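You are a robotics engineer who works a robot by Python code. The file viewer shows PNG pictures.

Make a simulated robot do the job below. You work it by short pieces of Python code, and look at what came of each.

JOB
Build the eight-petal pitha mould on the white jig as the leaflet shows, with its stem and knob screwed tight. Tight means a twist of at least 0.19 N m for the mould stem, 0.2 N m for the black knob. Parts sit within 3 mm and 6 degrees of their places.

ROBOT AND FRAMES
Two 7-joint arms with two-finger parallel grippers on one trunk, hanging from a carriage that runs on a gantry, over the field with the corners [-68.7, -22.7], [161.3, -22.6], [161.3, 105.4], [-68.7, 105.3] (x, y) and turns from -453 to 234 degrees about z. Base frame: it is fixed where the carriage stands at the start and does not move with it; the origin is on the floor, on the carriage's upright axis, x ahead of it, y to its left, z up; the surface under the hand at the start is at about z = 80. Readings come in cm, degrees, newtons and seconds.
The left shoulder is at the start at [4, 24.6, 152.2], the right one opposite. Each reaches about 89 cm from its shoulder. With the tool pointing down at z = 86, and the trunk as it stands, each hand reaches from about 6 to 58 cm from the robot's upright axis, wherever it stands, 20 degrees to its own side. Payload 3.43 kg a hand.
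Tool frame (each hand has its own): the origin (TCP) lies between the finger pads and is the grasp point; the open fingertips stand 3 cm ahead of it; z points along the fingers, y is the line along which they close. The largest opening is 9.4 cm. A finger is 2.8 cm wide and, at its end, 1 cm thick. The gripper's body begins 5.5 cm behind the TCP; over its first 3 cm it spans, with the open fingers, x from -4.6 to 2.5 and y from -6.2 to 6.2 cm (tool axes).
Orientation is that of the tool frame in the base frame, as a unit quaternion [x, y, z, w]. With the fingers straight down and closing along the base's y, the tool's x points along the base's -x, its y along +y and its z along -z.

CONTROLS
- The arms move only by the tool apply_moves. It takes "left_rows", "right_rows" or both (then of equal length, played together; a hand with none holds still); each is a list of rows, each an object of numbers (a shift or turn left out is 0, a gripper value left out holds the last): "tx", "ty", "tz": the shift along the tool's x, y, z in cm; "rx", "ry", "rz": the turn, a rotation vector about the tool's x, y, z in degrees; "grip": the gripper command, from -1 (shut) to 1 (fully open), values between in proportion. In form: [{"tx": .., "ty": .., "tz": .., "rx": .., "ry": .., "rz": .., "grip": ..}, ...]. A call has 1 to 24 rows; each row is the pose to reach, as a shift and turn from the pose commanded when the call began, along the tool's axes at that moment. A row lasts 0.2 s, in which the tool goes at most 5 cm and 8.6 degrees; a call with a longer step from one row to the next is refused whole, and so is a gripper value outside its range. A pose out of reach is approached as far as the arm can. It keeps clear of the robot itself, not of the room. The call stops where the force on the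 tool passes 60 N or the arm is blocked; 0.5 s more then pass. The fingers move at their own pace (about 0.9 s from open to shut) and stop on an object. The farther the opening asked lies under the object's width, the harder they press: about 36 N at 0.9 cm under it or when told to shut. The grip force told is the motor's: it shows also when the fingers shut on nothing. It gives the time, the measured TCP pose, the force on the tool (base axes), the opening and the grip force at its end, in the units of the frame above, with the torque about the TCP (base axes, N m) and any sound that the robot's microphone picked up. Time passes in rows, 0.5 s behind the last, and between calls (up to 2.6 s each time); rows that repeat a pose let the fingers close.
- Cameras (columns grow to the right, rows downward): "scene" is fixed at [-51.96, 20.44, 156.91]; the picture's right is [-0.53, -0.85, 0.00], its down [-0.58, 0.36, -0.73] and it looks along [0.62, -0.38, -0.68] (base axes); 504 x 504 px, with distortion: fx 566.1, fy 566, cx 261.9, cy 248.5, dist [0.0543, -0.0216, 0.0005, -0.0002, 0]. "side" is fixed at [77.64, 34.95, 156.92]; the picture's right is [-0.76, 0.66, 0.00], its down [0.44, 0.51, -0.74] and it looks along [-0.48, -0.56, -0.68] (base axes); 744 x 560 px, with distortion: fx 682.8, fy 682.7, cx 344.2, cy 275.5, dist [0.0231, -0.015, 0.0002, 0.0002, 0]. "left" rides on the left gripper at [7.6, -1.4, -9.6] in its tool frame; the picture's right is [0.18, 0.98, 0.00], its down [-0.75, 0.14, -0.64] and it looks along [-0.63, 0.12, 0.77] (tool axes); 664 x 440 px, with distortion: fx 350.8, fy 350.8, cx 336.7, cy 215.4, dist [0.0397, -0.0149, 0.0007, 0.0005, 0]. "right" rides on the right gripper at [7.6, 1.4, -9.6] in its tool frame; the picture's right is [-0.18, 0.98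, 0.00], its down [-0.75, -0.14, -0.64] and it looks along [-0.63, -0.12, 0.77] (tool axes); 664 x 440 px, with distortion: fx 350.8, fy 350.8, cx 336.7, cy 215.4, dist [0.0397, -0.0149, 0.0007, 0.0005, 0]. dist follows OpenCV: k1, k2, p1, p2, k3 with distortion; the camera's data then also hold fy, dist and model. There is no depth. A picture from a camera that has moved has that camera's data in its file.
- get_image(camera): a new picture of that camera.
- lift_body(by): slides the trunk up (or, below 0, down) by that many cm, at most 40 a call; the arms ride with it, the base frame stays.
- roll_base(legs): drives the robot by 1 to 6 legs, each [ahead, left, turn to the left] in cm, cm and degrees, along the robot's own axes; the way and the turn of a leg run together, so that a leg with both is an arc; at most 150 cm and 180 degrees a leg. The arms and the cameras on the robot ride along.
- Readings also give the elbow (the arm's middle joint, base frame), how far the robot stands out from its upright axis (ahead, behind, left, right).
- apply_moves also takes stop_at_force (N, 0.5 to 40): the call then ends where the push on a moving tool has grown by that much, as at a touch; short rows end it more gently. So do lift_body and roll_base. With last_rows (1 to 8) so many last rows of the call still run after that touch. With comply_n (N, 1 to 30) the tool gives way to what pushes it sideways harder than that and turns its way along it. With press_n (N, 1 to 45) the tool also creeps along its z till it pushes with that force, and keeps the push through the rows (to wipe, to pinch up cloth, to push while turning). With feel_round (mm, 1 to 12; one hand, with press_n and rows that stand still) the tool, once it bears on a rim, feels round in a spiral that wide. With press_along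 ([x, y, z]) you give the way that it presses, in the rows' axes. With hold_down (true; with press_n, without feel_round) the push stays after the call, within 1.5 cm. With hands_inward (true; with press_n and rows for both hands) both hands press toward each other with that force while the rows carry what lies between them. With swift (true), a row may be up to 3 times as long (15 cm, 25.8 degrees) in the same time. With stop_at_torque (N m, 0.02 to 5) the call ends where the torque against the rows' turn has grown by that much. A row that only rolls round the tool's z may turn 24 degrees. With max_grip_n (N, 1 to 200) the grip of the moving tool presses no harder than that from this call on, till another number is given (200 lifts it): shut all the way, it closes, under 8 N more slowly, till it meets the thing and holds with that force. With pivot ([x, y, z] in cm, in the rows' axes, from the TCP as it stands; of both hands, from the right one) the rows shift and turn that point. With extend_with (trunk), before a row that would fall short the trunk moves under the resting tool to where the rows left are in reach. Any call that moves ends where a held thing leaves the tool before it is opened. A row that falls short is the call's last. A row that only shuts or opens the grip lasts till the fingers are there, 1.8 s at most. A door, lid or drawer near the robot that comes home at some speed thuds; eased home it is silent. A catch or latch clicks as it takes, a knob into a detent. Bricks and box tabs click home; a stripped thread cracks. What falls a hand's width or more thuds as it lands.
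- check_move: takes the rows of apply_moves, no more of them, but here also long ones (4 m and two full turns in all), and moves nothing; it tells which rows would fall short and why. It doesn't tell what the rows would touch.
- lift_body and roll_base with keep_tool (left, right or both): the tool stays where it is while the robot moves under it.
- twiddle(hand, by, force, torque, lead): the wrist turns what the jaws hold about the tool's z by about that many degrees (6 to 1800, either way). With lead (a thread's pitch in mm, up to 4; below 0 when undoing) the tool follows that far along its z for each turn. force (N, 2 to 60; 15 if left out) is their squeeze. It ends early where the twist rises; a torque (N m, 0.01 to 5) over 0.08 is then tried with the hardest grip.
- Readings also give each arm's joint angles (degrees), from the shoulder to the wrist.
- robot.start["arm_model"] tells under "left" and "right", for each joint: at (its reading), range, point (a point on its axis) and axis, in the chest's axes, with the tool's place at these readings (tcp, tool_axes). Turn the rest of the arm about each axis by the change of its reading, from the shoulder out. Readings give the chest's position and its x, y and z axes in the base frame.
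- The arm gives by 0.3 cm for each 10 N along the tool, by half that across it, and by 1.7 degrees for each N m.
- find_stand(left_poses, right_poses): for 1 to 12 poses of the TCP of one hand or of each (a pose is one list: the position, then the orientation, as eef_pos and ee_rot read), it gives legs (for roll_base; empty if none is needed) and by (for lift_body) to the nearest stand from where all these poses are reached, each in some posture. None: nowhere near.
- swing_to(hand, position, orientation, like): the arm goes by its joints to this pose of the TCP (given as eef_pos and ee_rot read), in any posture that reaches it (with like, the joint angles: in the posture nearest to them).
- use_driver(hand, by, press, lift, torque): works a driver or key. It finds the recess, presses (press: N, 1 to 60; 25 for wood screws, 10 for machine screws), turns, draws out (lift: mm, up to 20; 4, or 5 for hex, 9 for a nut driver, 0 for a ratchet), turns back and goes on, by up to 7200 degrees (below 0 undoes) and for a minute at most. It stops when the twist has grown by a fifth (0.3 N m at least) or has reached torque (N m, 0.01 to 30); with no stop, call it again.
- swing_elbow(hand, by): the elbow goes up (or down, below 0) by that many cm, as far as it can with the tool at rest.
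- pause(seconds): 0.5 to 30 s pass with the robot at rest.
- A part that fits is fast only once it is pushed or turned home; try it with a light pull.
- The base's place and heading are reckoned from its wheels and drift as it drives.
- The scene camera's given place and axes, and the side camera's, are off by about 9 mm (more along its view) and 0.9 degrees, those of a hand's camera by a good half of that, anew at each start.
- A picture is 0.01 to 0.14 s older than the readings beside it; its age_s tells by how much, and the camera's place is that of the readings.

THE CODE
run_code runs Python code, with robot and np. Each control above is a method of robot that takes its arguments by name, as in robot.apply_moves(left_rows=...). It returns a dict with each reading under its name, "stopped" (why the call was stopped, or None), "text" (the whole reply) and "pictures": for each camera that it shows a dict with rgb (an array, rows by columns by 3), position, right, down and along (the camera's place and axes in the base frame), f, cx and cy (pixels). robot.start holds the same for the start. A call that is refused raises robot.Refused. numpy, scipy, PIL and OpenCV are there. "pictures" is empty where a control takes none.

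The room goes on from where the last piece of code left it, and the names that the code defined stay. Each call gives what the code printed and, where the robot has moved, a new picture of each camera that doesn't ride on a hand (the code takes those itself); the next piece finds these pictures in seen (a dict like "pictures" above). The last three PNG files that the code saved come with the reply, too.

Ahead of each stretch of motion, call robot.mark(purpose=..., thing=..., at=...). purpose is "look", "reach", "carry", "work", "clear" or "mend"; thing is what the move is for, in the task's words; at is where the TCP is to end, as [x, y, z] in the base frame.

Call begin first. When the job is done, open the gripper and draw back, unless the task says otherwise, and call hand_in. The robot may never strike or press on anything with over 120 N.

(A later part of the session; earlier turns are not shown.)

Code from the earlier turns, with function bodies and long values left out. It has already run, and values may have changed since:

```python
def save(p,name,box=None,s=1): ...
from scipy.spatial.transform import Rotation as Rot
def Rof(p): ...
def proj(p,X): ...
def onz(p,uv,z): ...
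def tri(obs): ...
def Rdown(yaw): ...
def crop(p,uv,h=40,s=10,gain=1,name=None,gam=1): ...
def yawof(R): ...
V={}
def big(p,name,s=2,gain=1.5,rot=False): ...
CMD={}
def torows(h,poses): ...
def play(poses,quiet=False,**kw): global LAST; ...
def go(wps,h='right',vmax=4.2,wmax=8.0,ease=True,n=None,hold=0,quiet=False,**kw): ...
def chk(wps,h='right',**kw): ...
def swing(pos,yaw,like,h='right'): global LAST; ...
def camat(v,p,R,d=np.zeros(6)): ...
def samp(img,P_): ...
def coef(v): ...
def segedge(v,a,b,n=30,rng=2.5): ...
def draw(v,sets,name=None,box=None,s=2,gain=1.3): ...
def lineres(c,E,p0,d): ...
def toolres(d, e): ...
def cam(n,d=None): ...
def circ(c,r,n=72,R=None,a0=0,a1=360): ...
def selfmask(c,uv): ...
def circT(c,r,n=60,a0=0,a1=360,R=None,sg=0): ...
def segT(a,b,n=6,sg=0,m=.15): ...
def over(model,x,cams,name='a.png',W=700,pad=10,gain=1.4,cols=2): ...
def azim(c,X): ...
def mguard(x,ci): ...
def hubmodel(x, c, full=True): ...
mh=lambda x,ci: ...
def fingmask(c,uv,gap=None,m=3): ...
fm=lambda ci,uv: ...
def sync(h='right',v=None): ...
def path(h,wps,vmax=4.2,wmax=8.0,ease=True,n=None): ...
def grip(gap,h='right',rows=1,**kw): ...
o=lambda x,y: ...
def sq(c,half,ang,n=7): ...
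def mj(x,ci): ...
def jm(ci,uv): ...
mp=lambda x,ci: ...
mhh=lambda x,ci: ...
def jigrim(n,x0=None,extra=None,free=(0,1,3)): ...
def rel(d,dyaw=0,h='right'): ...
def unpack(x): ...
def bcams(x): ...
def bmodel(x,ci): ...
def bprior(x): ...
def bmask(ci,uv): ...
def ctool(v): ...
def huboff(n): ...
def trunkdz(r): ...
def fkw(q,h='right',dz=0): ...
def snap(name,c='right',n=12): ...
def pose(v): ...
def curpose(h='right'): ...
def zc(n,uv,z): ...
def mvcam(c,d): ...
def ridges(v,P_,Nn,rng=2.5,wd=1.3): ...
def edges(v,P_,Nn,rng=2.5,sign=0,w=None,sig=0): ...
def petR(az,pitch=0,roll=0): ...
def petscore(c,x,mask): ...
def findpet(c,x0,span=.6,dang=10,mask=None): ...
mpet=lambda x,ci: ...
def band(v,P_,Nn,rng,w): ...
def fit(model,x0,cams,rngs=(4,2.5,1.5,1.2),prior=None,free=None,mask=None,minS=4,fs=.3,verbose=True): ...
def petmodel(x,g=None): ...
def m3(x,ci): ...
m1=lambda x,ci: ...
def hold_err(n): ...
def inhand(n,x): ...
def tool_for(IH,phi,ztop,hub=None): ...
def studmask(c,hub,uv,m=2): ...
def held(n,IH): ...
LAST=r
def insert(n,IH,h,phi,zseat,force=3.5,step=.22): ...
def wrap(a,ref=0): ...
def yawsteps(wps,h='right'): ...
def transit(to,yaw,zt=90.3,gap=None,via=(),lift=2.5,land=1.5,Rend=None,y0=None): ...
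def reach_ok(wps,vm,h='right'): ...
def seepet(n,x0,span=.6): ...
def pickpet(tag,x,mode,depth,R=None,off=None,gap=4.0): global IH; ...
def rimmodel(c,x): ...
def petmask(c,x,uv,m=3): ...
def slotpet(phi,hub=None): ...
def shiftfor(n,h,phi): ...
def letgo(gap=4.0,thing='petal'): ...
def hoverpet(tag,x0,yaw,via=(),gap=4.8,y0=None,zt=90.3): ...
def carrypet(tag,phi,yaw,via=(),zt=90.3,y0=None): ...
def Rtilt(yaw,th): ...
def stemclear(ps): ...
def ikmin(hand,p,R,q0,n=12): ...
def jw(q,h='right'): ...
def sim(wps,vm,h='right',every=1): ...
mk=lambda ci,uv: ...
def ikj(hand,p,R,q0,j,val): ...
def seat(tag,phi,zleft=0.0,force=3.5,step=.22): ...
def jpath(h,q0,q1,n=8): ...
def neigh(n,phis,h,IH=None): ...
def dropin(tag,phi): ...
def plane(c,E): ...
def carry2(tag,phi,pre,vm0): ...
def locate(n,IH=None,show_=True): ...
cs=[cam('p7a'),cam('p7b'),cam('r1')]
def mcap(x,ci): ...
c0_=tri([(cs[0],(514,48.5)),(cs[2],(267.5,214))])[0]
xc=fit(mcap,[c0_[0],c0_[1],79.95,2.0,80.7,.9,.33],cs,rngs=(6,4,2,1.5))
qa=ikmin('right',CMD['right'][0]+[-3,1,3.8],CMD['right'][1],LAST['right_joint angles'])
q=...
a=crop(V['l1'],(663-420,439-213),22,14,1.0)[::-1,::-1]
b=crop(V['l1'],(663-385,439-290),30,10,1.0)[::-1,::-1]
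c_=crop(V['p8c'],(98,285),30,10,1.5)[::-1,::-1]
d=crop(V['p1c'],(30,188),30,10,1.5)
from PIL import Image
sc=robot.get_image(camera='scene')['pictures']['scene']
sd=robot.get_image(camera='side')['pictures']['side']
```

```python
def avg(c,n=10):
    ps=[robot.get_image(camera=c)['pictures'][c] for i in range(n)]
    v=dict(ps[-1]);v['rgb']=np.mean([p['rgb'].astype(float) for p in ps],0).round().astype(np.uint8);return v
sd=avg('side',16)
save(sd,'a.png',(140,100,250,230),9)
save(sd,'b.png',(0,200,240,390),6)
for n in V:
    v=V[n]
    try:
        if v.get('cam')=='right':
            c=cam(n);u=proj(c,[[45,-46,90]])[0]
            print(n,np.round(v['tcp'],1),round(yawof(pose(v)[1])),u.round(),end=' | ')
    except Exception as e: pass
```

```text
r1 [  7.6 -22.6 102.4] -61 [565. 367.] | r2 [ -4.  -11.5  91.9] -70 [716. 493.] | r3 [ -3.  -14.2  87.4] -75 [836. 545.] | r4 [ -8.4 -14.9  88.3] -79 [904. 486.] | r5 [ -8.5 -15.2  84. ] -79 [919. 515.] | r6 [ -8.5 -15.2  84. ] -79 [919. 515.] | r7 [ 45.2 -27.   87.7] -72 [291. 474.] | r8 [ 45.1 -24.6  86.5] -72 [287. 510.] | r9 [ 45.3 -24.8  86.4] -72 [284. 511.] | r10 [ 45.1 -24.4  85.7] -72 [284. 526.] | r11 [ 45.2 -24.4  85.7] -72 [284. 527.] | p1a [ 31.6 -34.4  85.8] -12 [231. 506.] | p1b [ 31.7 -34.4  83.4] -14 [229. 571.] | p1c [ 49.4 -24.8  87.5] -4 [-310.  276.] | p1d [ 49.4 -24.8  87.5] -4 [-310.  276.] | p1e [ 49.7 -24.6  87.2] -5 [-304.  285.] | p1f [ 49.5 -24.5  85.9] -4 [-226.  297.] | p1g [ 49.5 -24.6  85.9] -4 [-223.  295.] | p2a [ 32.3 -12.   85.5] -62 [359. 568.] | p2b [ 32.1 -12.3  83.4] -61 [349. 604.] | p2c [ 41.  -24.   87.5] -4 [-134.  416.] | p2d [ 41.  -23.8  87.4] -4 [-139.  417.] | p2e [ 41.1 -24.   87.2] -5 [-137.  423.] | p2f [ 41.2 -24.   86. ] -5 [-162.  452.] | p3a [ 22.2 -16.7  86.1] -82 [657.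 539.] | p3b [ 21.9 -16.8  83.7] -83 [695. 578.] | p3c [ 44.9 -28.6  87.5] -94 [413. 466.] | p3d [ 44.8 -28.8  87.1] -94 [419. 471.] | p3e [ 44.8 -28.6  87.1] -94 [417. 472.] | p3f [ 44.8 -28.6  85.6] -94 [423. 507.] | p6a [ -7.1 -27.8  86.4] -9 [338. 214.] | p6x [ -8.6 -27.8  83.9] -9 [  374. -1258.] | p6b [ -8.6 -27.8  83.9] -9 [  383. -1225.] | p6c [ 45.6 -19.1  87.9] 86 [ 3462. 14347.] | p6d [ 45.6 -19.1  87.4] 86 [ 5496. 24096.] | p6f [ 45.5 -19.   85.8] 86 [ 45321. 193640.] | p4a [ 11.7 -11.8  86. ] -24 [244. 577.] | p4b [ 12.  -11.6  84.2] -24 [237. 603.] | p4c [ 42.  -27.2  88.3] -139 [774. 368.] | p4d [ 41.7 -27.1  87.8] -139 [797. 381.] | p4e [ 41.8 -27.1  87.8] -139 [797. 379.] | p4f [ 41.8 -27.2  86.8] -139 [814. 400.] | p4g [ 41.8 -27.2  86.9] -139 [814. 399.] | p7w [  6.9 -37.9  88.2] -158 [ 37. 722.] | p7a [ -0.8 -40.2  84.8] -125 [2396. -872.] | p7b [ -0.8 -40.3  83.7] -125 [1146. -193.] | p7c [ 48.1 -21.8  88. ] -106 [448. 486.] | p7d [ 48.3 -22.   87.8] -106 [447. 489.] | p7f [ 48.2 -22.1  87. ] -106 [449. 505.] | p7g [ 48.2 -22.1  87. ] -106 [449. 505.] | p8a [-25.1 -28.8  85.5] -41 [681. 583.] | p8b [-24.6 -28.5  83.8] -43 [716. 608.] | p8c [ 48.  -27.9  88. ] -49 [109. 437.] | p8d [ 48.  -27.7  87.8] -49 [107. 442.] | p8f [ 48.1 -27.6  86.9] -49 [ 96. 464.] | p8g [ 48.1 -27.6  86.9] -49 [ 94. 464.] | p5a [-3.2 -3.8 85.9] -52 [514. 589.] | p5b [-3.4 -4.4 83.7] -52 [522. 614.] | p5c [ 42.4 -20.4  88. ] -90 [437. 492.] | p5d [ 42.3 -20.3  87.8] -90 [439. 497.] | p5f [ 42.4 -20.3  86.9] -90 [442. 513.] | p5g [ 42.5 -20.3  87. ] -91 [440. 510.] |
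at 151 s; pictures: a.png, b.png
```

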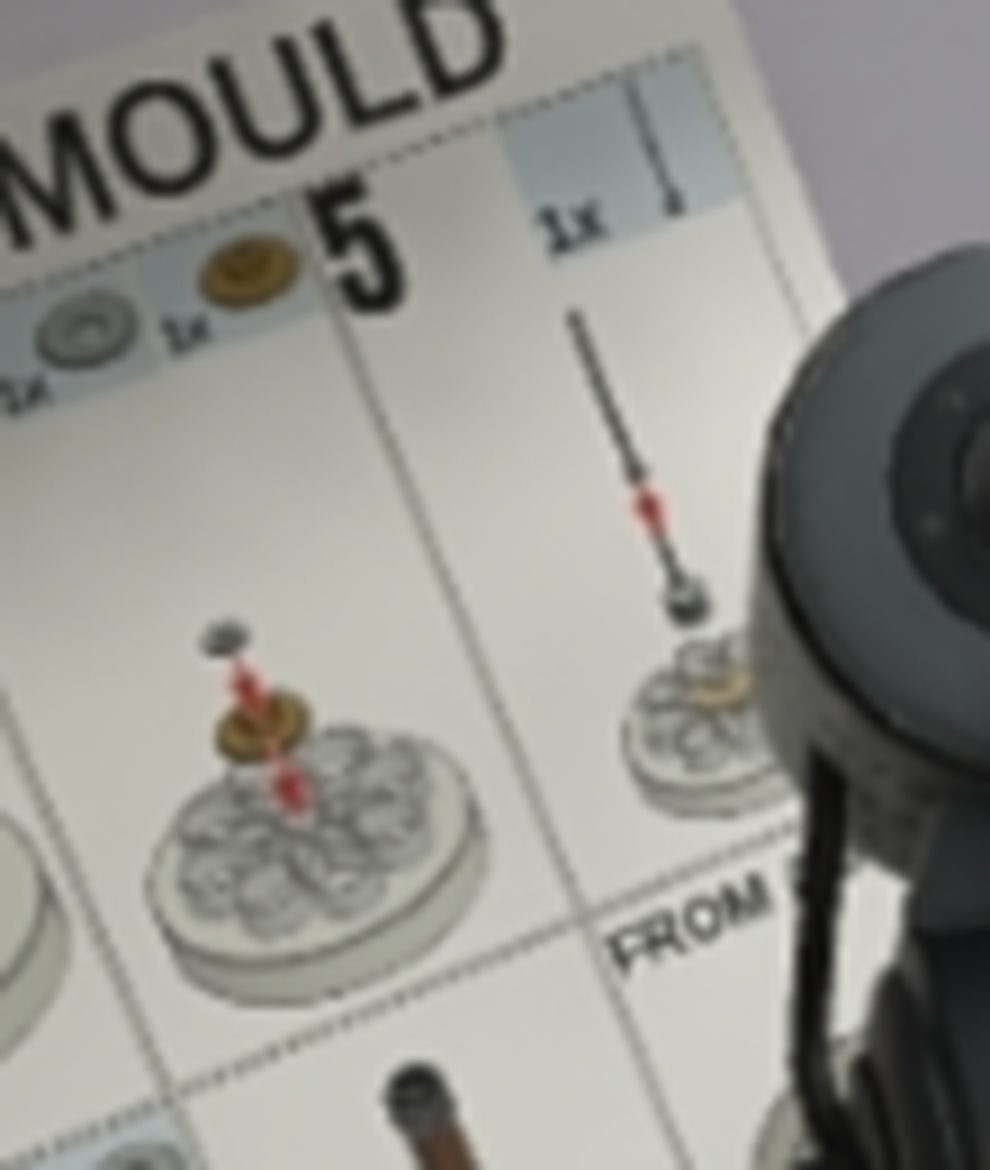

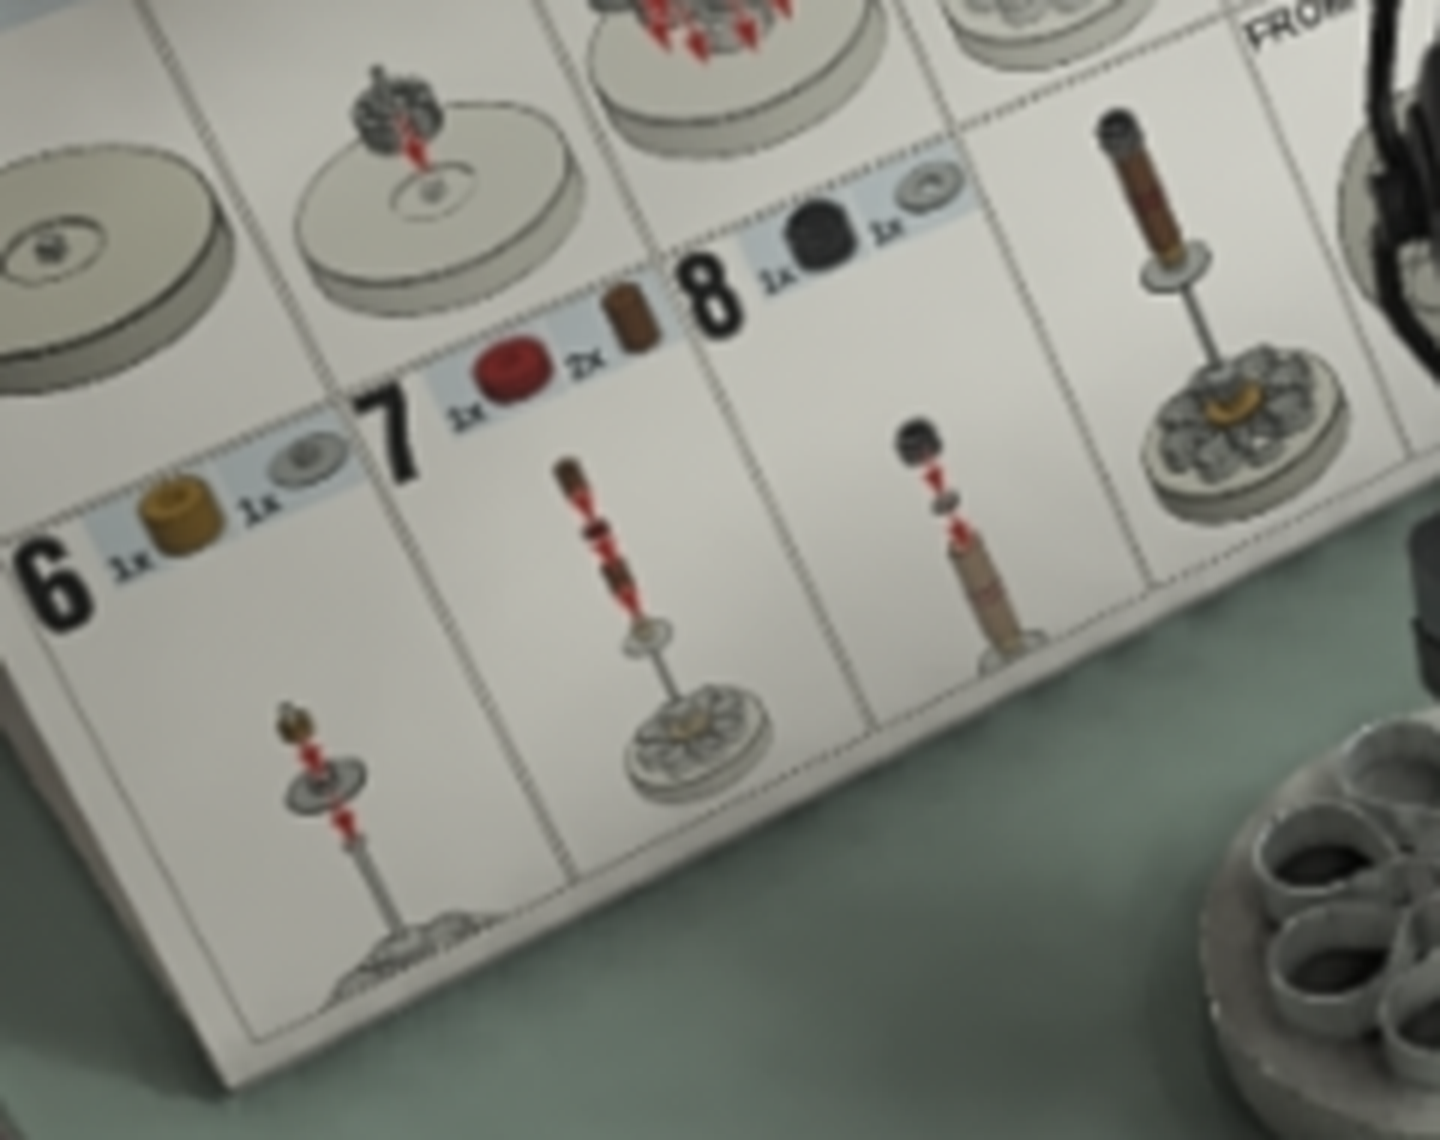

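```python
robot.mark(purpose='clear',thing='petal',at=[39.4,-19.2,90.8])
go([((42.44,-20.24,88.8),None,None),((41.6,-19.9,90.2),None,None),((39.4,-19.2,90.8),None,None)],vmax=[1.6,2.0,2.5])
jpath('right',LAST['right_joint angles'],[-17,-1.7,6.7,106.4,-22,-89.2,64.6])
```

```text
t=152.7 stopped=None
 right pos=[39.43, -19.29, 90.87] yaw=-90.49 z=[ 0.003 -0.006 -1.   ] F=[0.1, 0.4, -0.9] T=[0.02, -0.03, -0.02] gap=3.64 gf=0.0 q=[36.3, 9.7, -66.8, 75.0, -80.2, -53.0, 168.7] 
  ["right joints allow a turn about the tool's z of: [160.0, -360.0]", 'stops so far: 1, the hardest at 66 N']
  cmd [ 39.4 -19.2  90.8] err [ 0.03 -0.09  0.07] trunk [-61.7, 16.4]
[ 39.4 -19.2  90.7] [ 0.   -0.01 -1.  ] -90 [ 10. -21. 120.]
[ 43.4 -17.7  92.4] [ 0.15  0.02 -0.99] -89 [ 10. -19. 118.]
[ 45.7 -18.   94.1] [ 0.26  0.01 -0.96] -89 [  8. -16. 116.]
[ 45.9 -19.9  95.3] [ 0.33 -0.02 -0.95] -91 [  7. -13. 115.]
[ 44.  -22.7  95.7] [ 0.33 -0.06 -0.94] -94 [  6.  -9. 113.]
[ 39.7 -25.4  95. ] [ 0.29 -0.1  -0.95] -98 [  4.  -6. 113.]
[ 33.4 -27.5  93.6] [ 0.22 -0.1  -0.97] -102 [  3.  -2. 112.]
[ 25.3 -28.2  91.9] [ 0.11 -0.07 -0.99] -106 [  1.   1. 113.]
[ 16.  -27.1  90.5] [-0. -0. -1.] -110 [ -0.   5. 113.]
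at 153 s; pictures: scene, side
```

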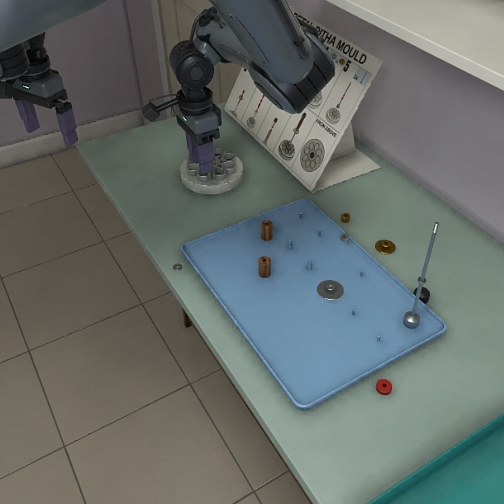

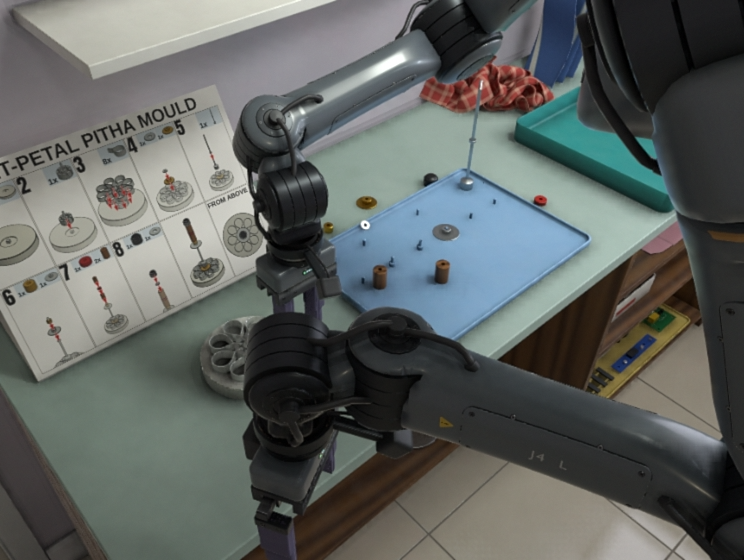

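```python
robot.mark(purpose='reach',thing='brass cap',at=[6.05,-42.04,83.4])
swing((16,-27,90.5),-110,[-17,-1.7,6.7,106.4,-22,-89.2,64.6])
v=snap('c0');big(v,'a.png')
```

```text
t=155.5 stopped=None
 right pos=[16.02, -26.96, 90.41] yaw=-110.20 z=[ 0.002  0.004 -1.   ] F=[0.5, -0.7, -0.1] T=[0.02, -0.04, -0.01] gap=3.64 gf=0.0 q=[-17.1, -1.9, 6.5, 106.3, -20.2, -89.3, 63.0] 
  ['stops so far: 1, the hardest at 66 N']
  err [ 0.02  0.04 -0.09] [-61.7, 16.4]
at 155 s; pictures: scene, side, a.png
```

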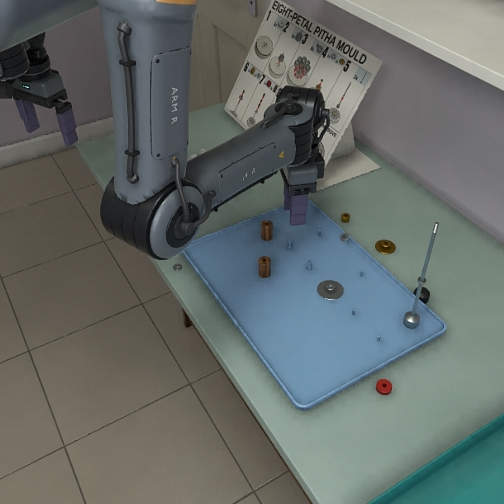

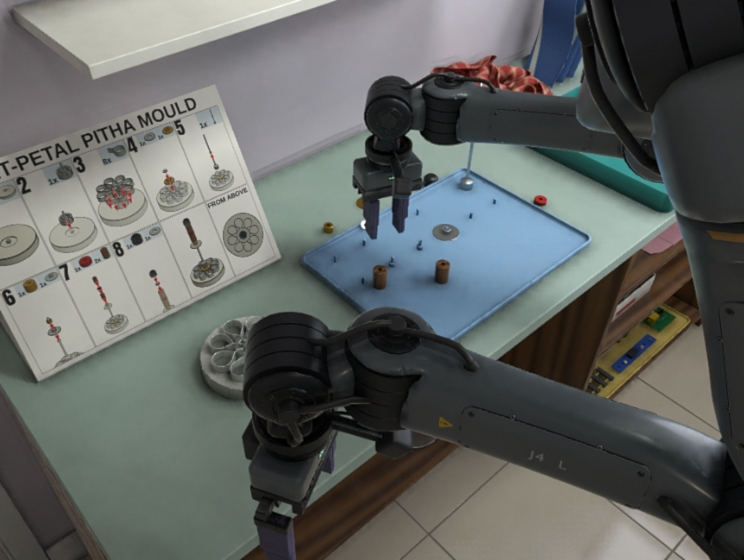

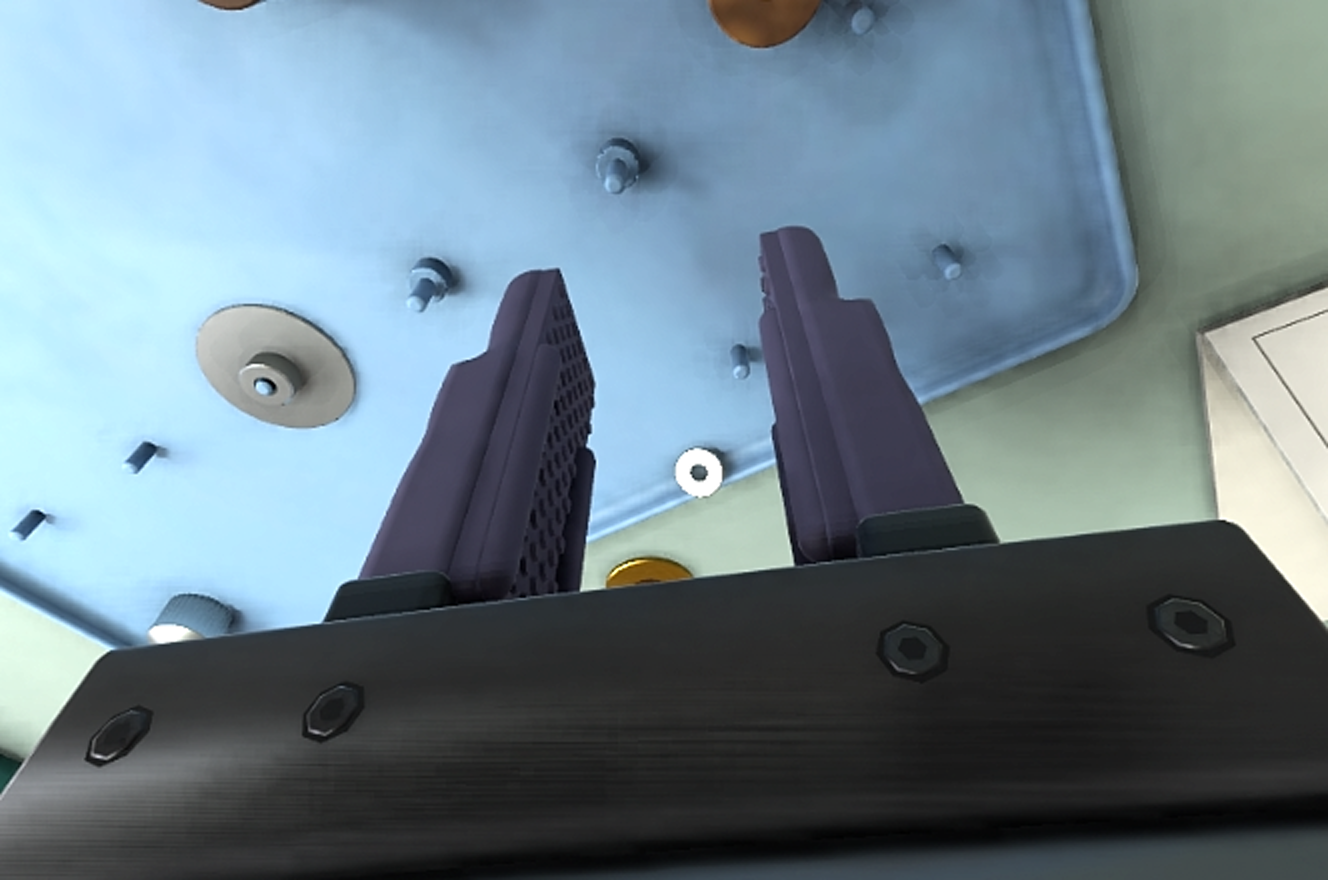

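```python
W2=np.array([11.5,-36.4,80.9]);W1=np.array([22.4,-4.9,79.8])
ims=[]
for nm,X in (('w2',W2),('w1',W1)):
    L=[]
    for n in V:
        v=V[n]
        if v.get('cam')!='right':continue
        c=cam(n);Y=(X-c['position'])@Rof(c)
        if Y[2]<3:continue
        u=proj(c,X)
        if 15<u[0]<650 and 10<u[1]<430 and selfmask(c,u[None])[0] and abs(Y[0]/Y[2])<1.1 and abs(Y[1]/Y[2])<.7: L.append((np.linalg.norm(Y),n,u))
    L.sort(key=lambda a:a[0]);print(nm,[(round(a,1),n,u.round()) for a,n,u in L[:8]])
    row=[crop(V[n],u,24,6,1.2) for a,n,u in L[:5]]
    while len(row)<5:row.append(np.zeros((288,288,3),np.uint8))
    ims.append(np.hstack(row))
save(np.vstack(ims),'a.png')
```

```text
w2 [(np.float64(25.5), 'c0', array([348., 238.])), (np.float64(32.2), 'p4a', array([ 27., 319.])), (np.float64(37.3), 'r1', array([328., 188.]))]
w1 [(np.float64(21.3), 'p4b', array([560., 231.])), (np.float64(22.7), 'p4a', array([549., 206.]))]
at 155 s; pictures: a.png
```

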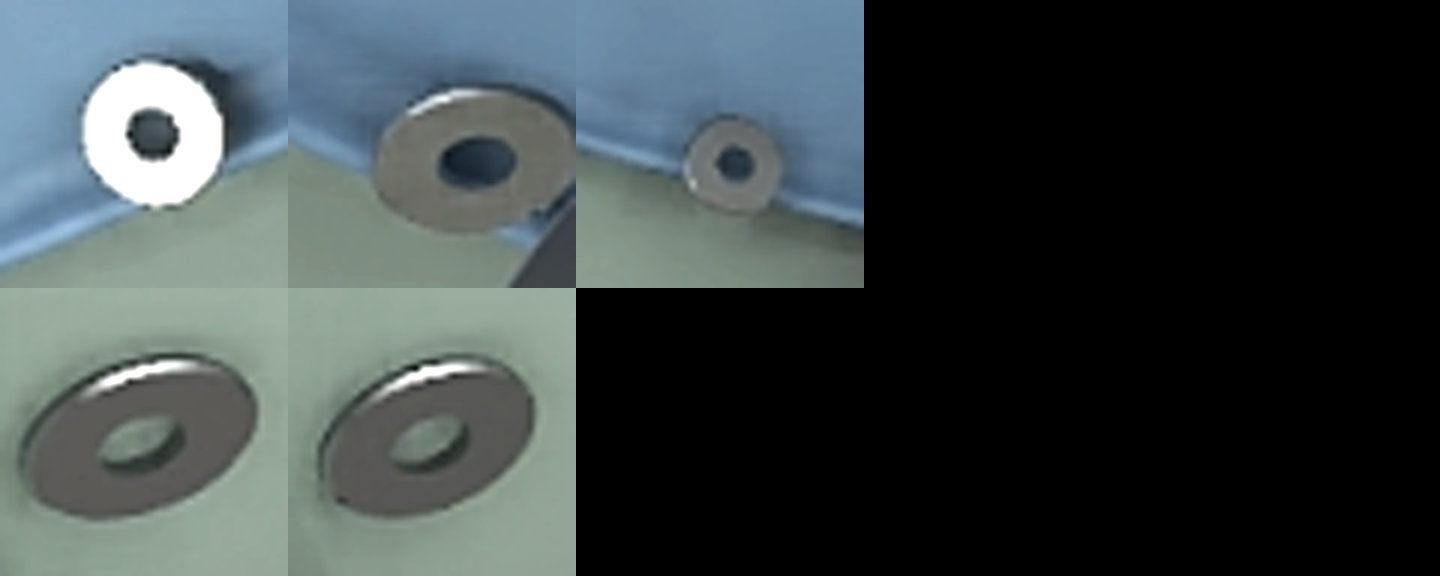

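```python
def wR(x): return Rot.from_rotvec([x[3],x[4],0],degrees=True).as_matrix()
def mwash(x,ci):
    R=wR(x);c=cs[ci];d=R.T@(c['position']-x[:3]);a=np.degrees(np.arctan2(d[1],d[0]))
    return [circT(x[:3],x[5],40,a+70,a+290,R),circT(x[:3],x[6],24,R=R),circT(x[:3]-R[:,2]*x[7],x[5],16,a-60,a+60,R)]
cs=[cam('p4a'),cam('p4b')]
x=np.r_[onz(cs[0],(548.5,207.5),79.86),0,0,.9,.32,.16]
x=fit(mwash,x,cs,free=[0,1,5,6,7]);xw1=x.copy()
a=over(mwash,x,cs,None,500,cols=2)
cs=[cam('c0'),cam('p4a')]
X,e=tri([(cs[0],(349.3,235.8)),(cs[1],(34.2,321.5))]);print(X,e)
x=np.r_[X,-35,0,.9,.32,.16]
x=fit(mwash,x,cs,rngs=(3,2,1.5,1.2),free=[0,1,2,3,4,5,6]);xw2=x.copy()
b=over(mwash,x,cs,None,500,cols=2)
save(np.vstack([a,b]),'a.png')
```

```text
fit [22.383 -4.989 79.86   0.     0.     0.921  0.256 -0.031] n 157 med 0.256
[ 11.802 -36.082  81.053] [np.float64(0.05395655973773051), np.float64(0.05395655973774037)]
fit [ 11.776 -36.028  81.175 -35.045   2.206   0.898   0.32    0.16 ] n 94 med 0.08
at 155 s; pictures: a.png
```

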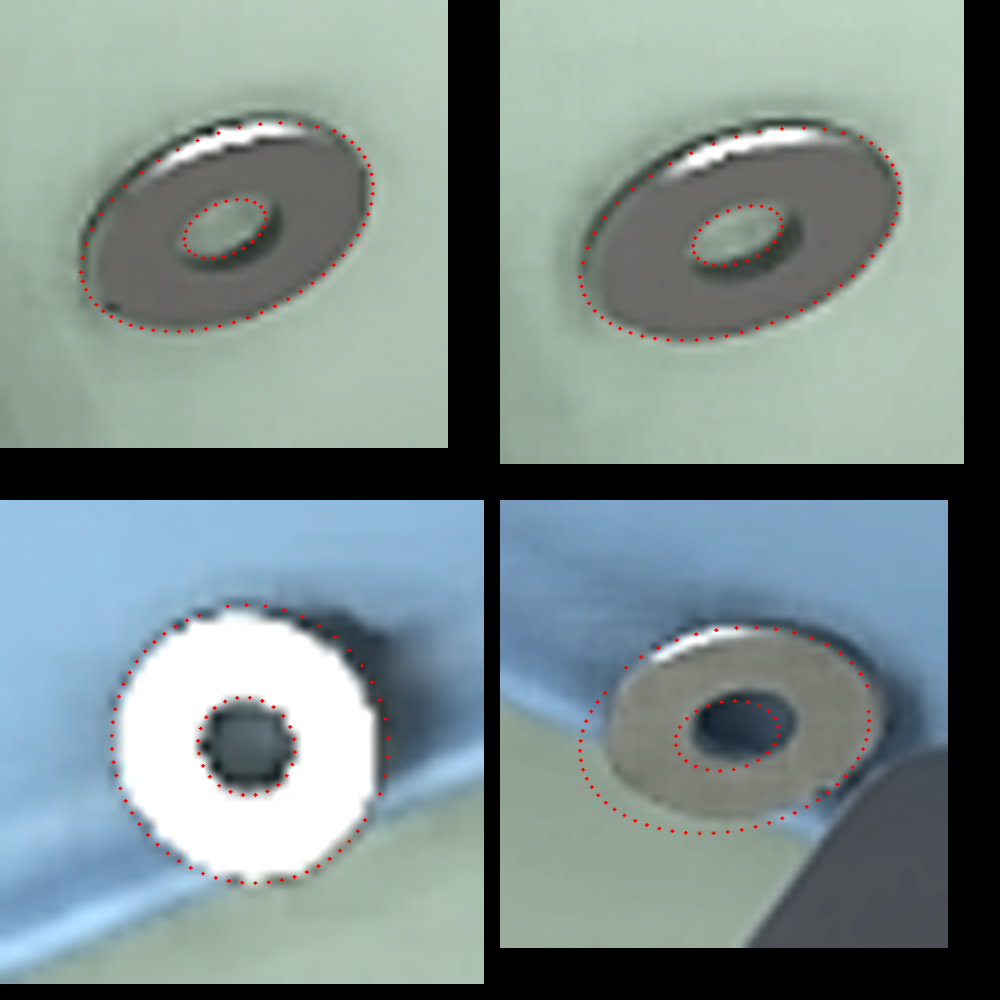

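```python
CAP=np.array([6.05,-42.04,80.72])
wps=[((9.5,-37,88.6),-116,3.6),((6.6,-41.3,86.4),-120,None),((6.05,-42.04,84.7),-120,None)];vm=[4.2,3.2,1.8]
if reach_ok(wps,vm):
    print(stemclear(path('right',wps,vm)))
    go(wps,vmax=vm)
    v=snap('c1');big(v,'a.png')
```

```text
8 every row is in reach
12.533798078455503
t=157.5 stopped=None
 right pos=[6.12, -42.1, 84.73] yaw=-119.90 z=[ 0.001  0.005 -1.   ] F=[-0.4, 0.3, -0.3] T=[0.02, 0.0, 0.01] gap=3.64 gf=0.0 q=[3.0, 4.8, 24.1, 75.4, -17.9, -79.9, 52.6] 
  ["right joints allow a turn about the tool's z of: [280.0, -330.0]", 'stops so far: 1, the hardest at 66 N']
  cmd [  6.05 -42.04  84.7 ] err [ 0.07 -0.06  0.03] trunk [-61.7, 16.4]
at 158 s; pictures: scene, side, a.png
```

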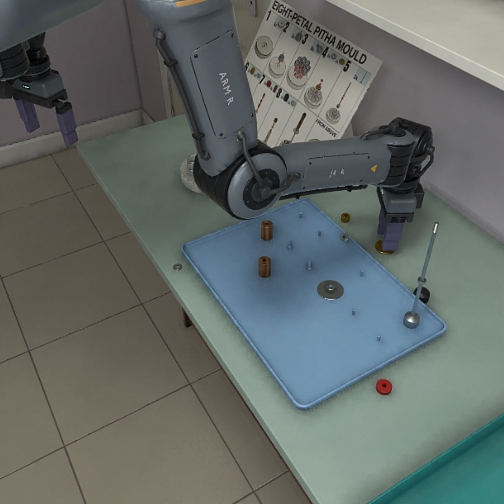

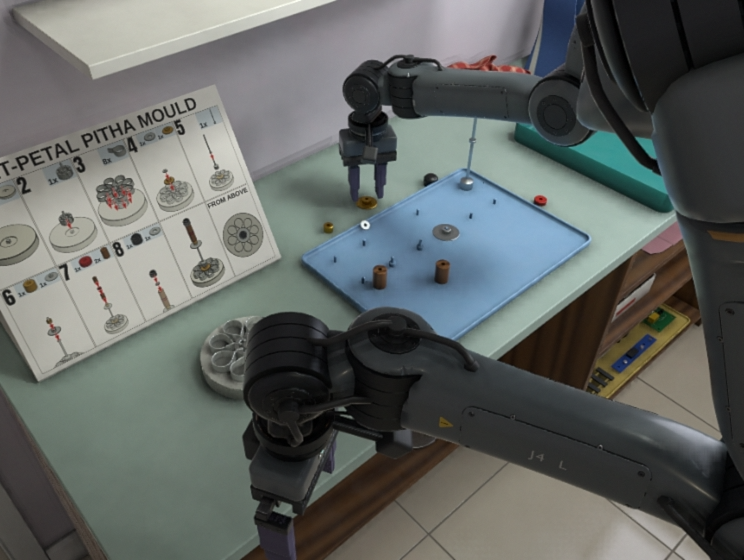

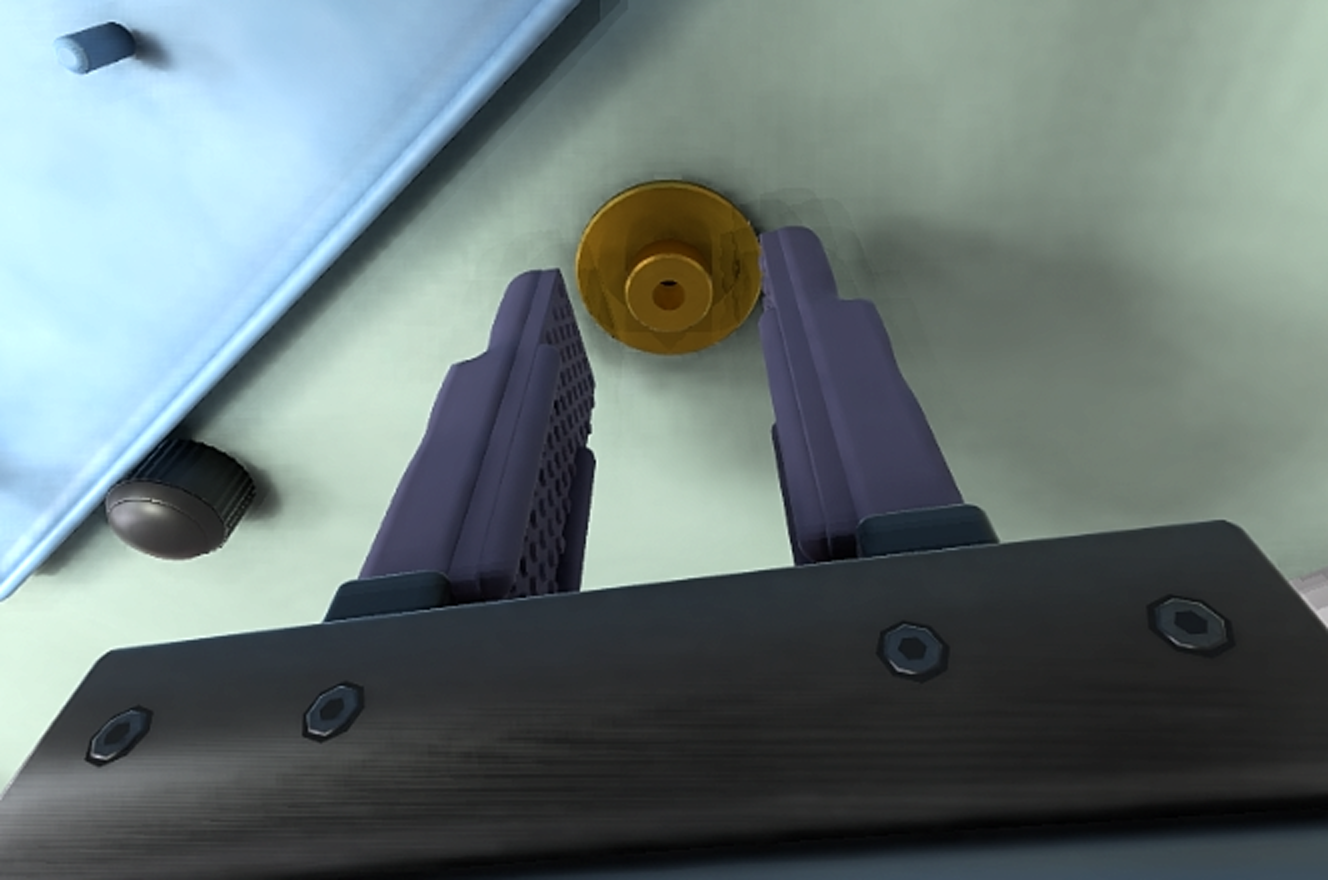

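```python
cs=[cam('c1')]
x=fit(mcap,[6.05,-42.04,79.9,2.0,80.72,.9,.32],cs,free=[0,1,2,4,6],mask=lambda ci,uv:fingmask(cs[ci],uv));xcap=x.copy()
over(mcap,x,cs,'a.png',cols=1)
x2=fit(mcap,x,cs,free=[0,1,3,4,5,6],prior=lambda y:[(y[4]-80.72)/.05],mask=lambda ci,uv:fingmask(cs[ci],uv))
print(pose(V['c1']))
# knob vs. tray rim
crop(V['c1'],(90,245),60,7,1.6,'b.png');
```

```text
fit [  6.033 -42.026  79.947   2.     80.763   0.9     0.331] n 99 med 0.197
fit [  5.997 -42.063  79.947   1.951  80.668   0.908   0.335] n 104 med 0.176
(array([  6.093, -42.045,  84.639]), array([[ 0.498,  0.867, -0.   ],
       [ 0.867, -0.498,  0.005],
       [ 0.004, -0.003, -1.   ]]))
at 158 s; pictures: a.png, b.png
```

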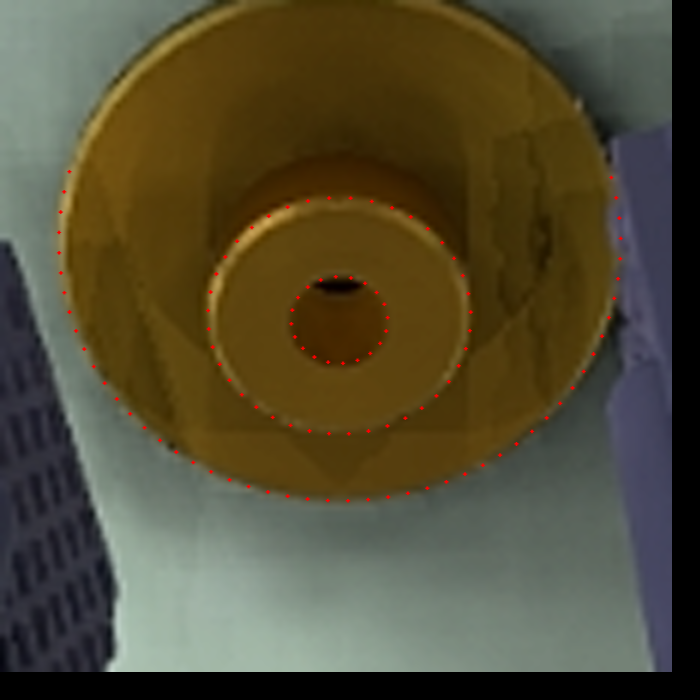

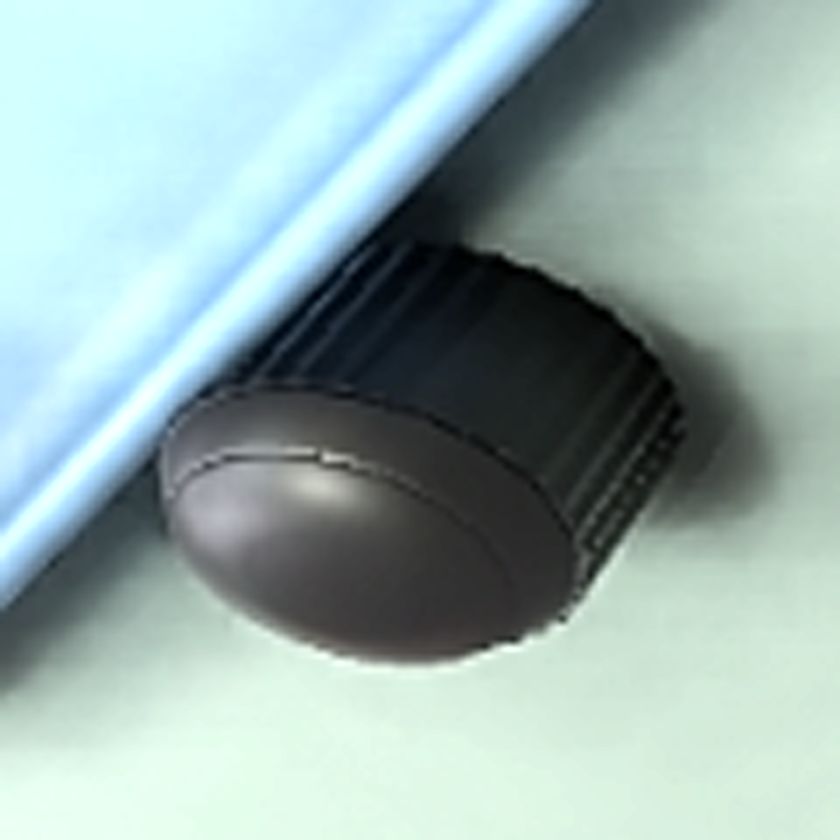

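```python
sync('right','c1')
robot.mark(purpose='reach',thing='brass cap',at=[6.02,-42.04,83.33])
go([((6.02,-42.04,83.33),-120,3.0)],vmax=.45,stop_at_force=4)
print(curpose())
if not LAST['stopped']:
    grip(0,max_grip_n=22)
    v=snap('c2');big(v,'a.png')
```

```text
t=158.8 stopped=None
 right pos=[5.97, -41.96, 83.35] yaw=-120.00 z=[ 0.001 -0.006 -1.   ] F=[-0.5, 0.2, -0.2] T=[0.04, -0.02, 0.01] gap=3.03 gf=0.1 q=[2.9, 5.4, 23.3, 73.3, -17.2, -77.1, 52.5] 
  ["right joints allow a turn about the tool's z of: [280.0, -360.0]", 'stops so far: 1, the hardest at 66 N']
  cmd [  6.02 -42.04  83.33] err [-0.05  0.08  0.02] trunk [-61.7, 16.4]
(array([  6.013, -41.993,  83.394]), array([[ 0.499,  0.867,  0.001],
       [ 0.867, -0.499, -0.007],
       [-0.005,  0.004, -1.   ]]))
t=160.1 stopped=None
 right pos=[5.95, -42.0, 83.36] yaw=-120.00 z=[ 0.001 -0.009 -1.   ] F=[0.7, 0.6, 0.0] T=[0.03, -0.03, -0.02] gap=1.7 gf=20.8 q=[2.9, 5.4, 23.4, 73.3, -17.2, -77.0, 52.5] 
  ["right joints allow a turn about the tool's z of: [280.0, -360.0]", 'stops so far: 1, the hardest at 66 N']
  cmd [  6.02 -42.04  83.33] err [-0.07  0.04  0.03] trunk [-61.7, 16.4]
at 160 s; pictures: scene, side, a.png
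```

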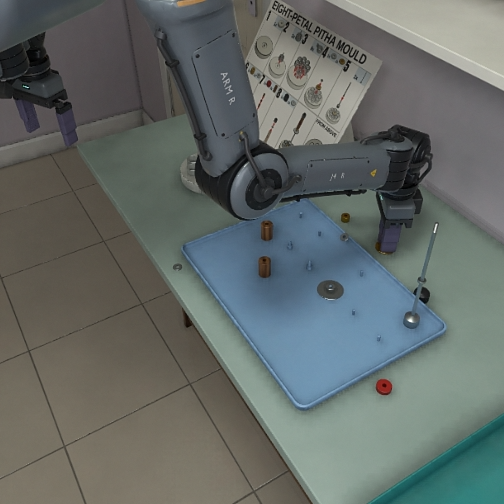

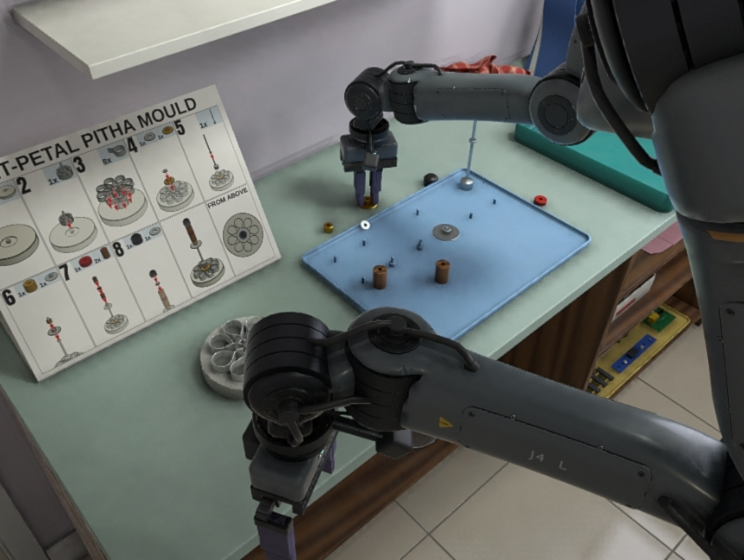

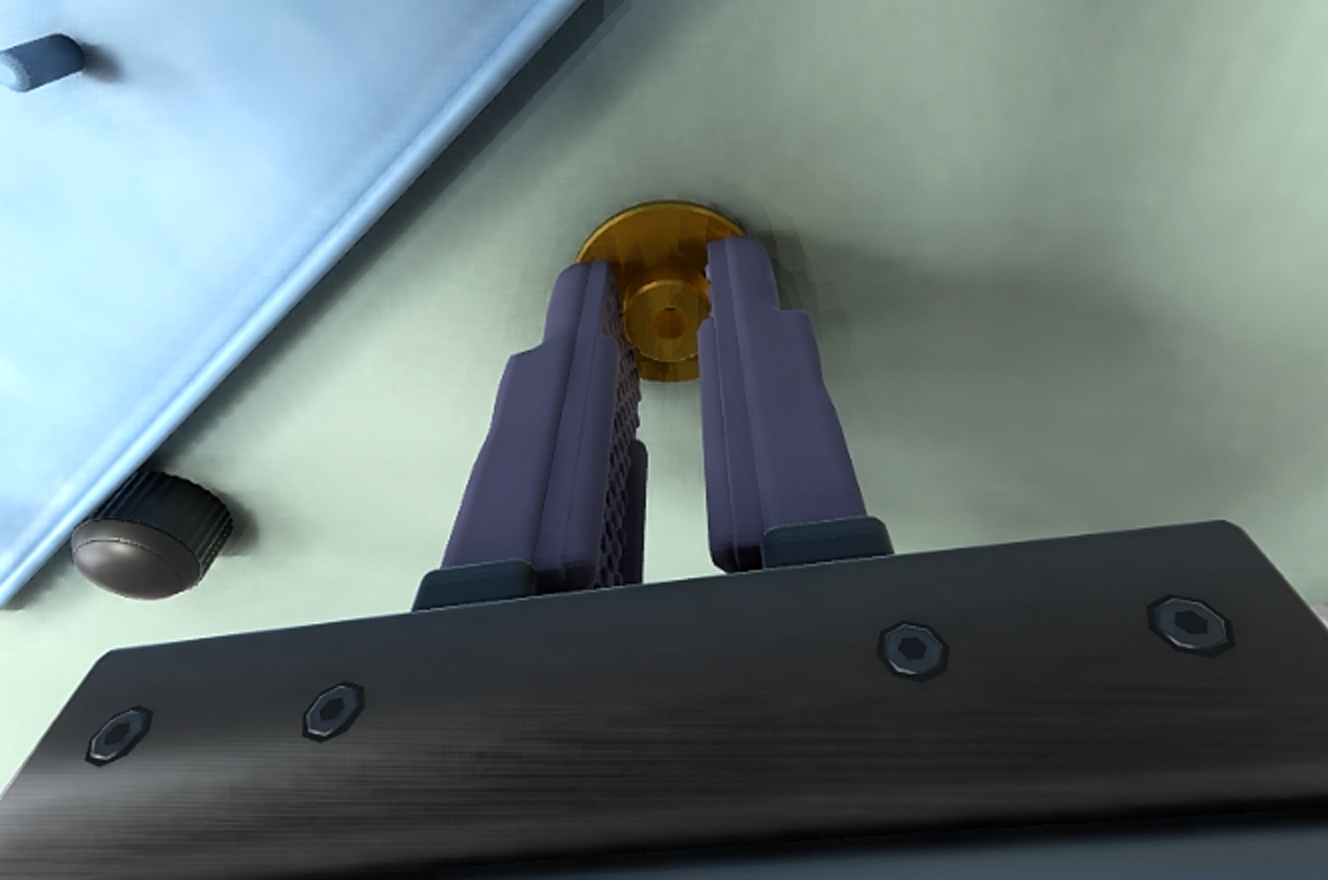

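```python
robot.mark(purpose='carry',thing='brass cap',at=[45.13,-24.26,87.15])
wps=[((6.1,-41.9,85.2),None,None),((8.5,-39.5,87.6),-120,None),((15,-34.5,89.8),-120,None),((26,-29.5,91),-120,None),((41.5,-25.2,91.2),-120,None),((44.4,-24.45,91.0),-120,None),((45.13,-24.26,90.45),-120,None)]
vm=[2,3,4.2,4.2,4.2,2.5,1.2]
if reach_ok(wps,vm):
    go(wps,vmax=vm)
    v=snap('c3');big(v,'a.png')
```

```text
15 every row is in reach
t=163.5 stopped=None
 right pos=[45.1, -24.24, 90.39] yaw=-120.00 z=[ 0.001 -0.009 -1.   ] F=[-1.3, 0.4, 0.0] T=[-0.01, -0.04, 0.01] gap=1.7 gf=21.4 q=[13.2, -8.7, -32.8, 70.8, 5.3, -86.3, 87.9] 
  ["right joints allow a turn about the tool's z of: [20.0, -360.0]", 'stops so far: 1, the hardest at 66 N']
  cmd [ 45.13 -24.26  90.45] err [-0.03  0.02 -0.06] trunk [-61.7, 16.4]
at 163 s; pictures: scene, side, a.png
```

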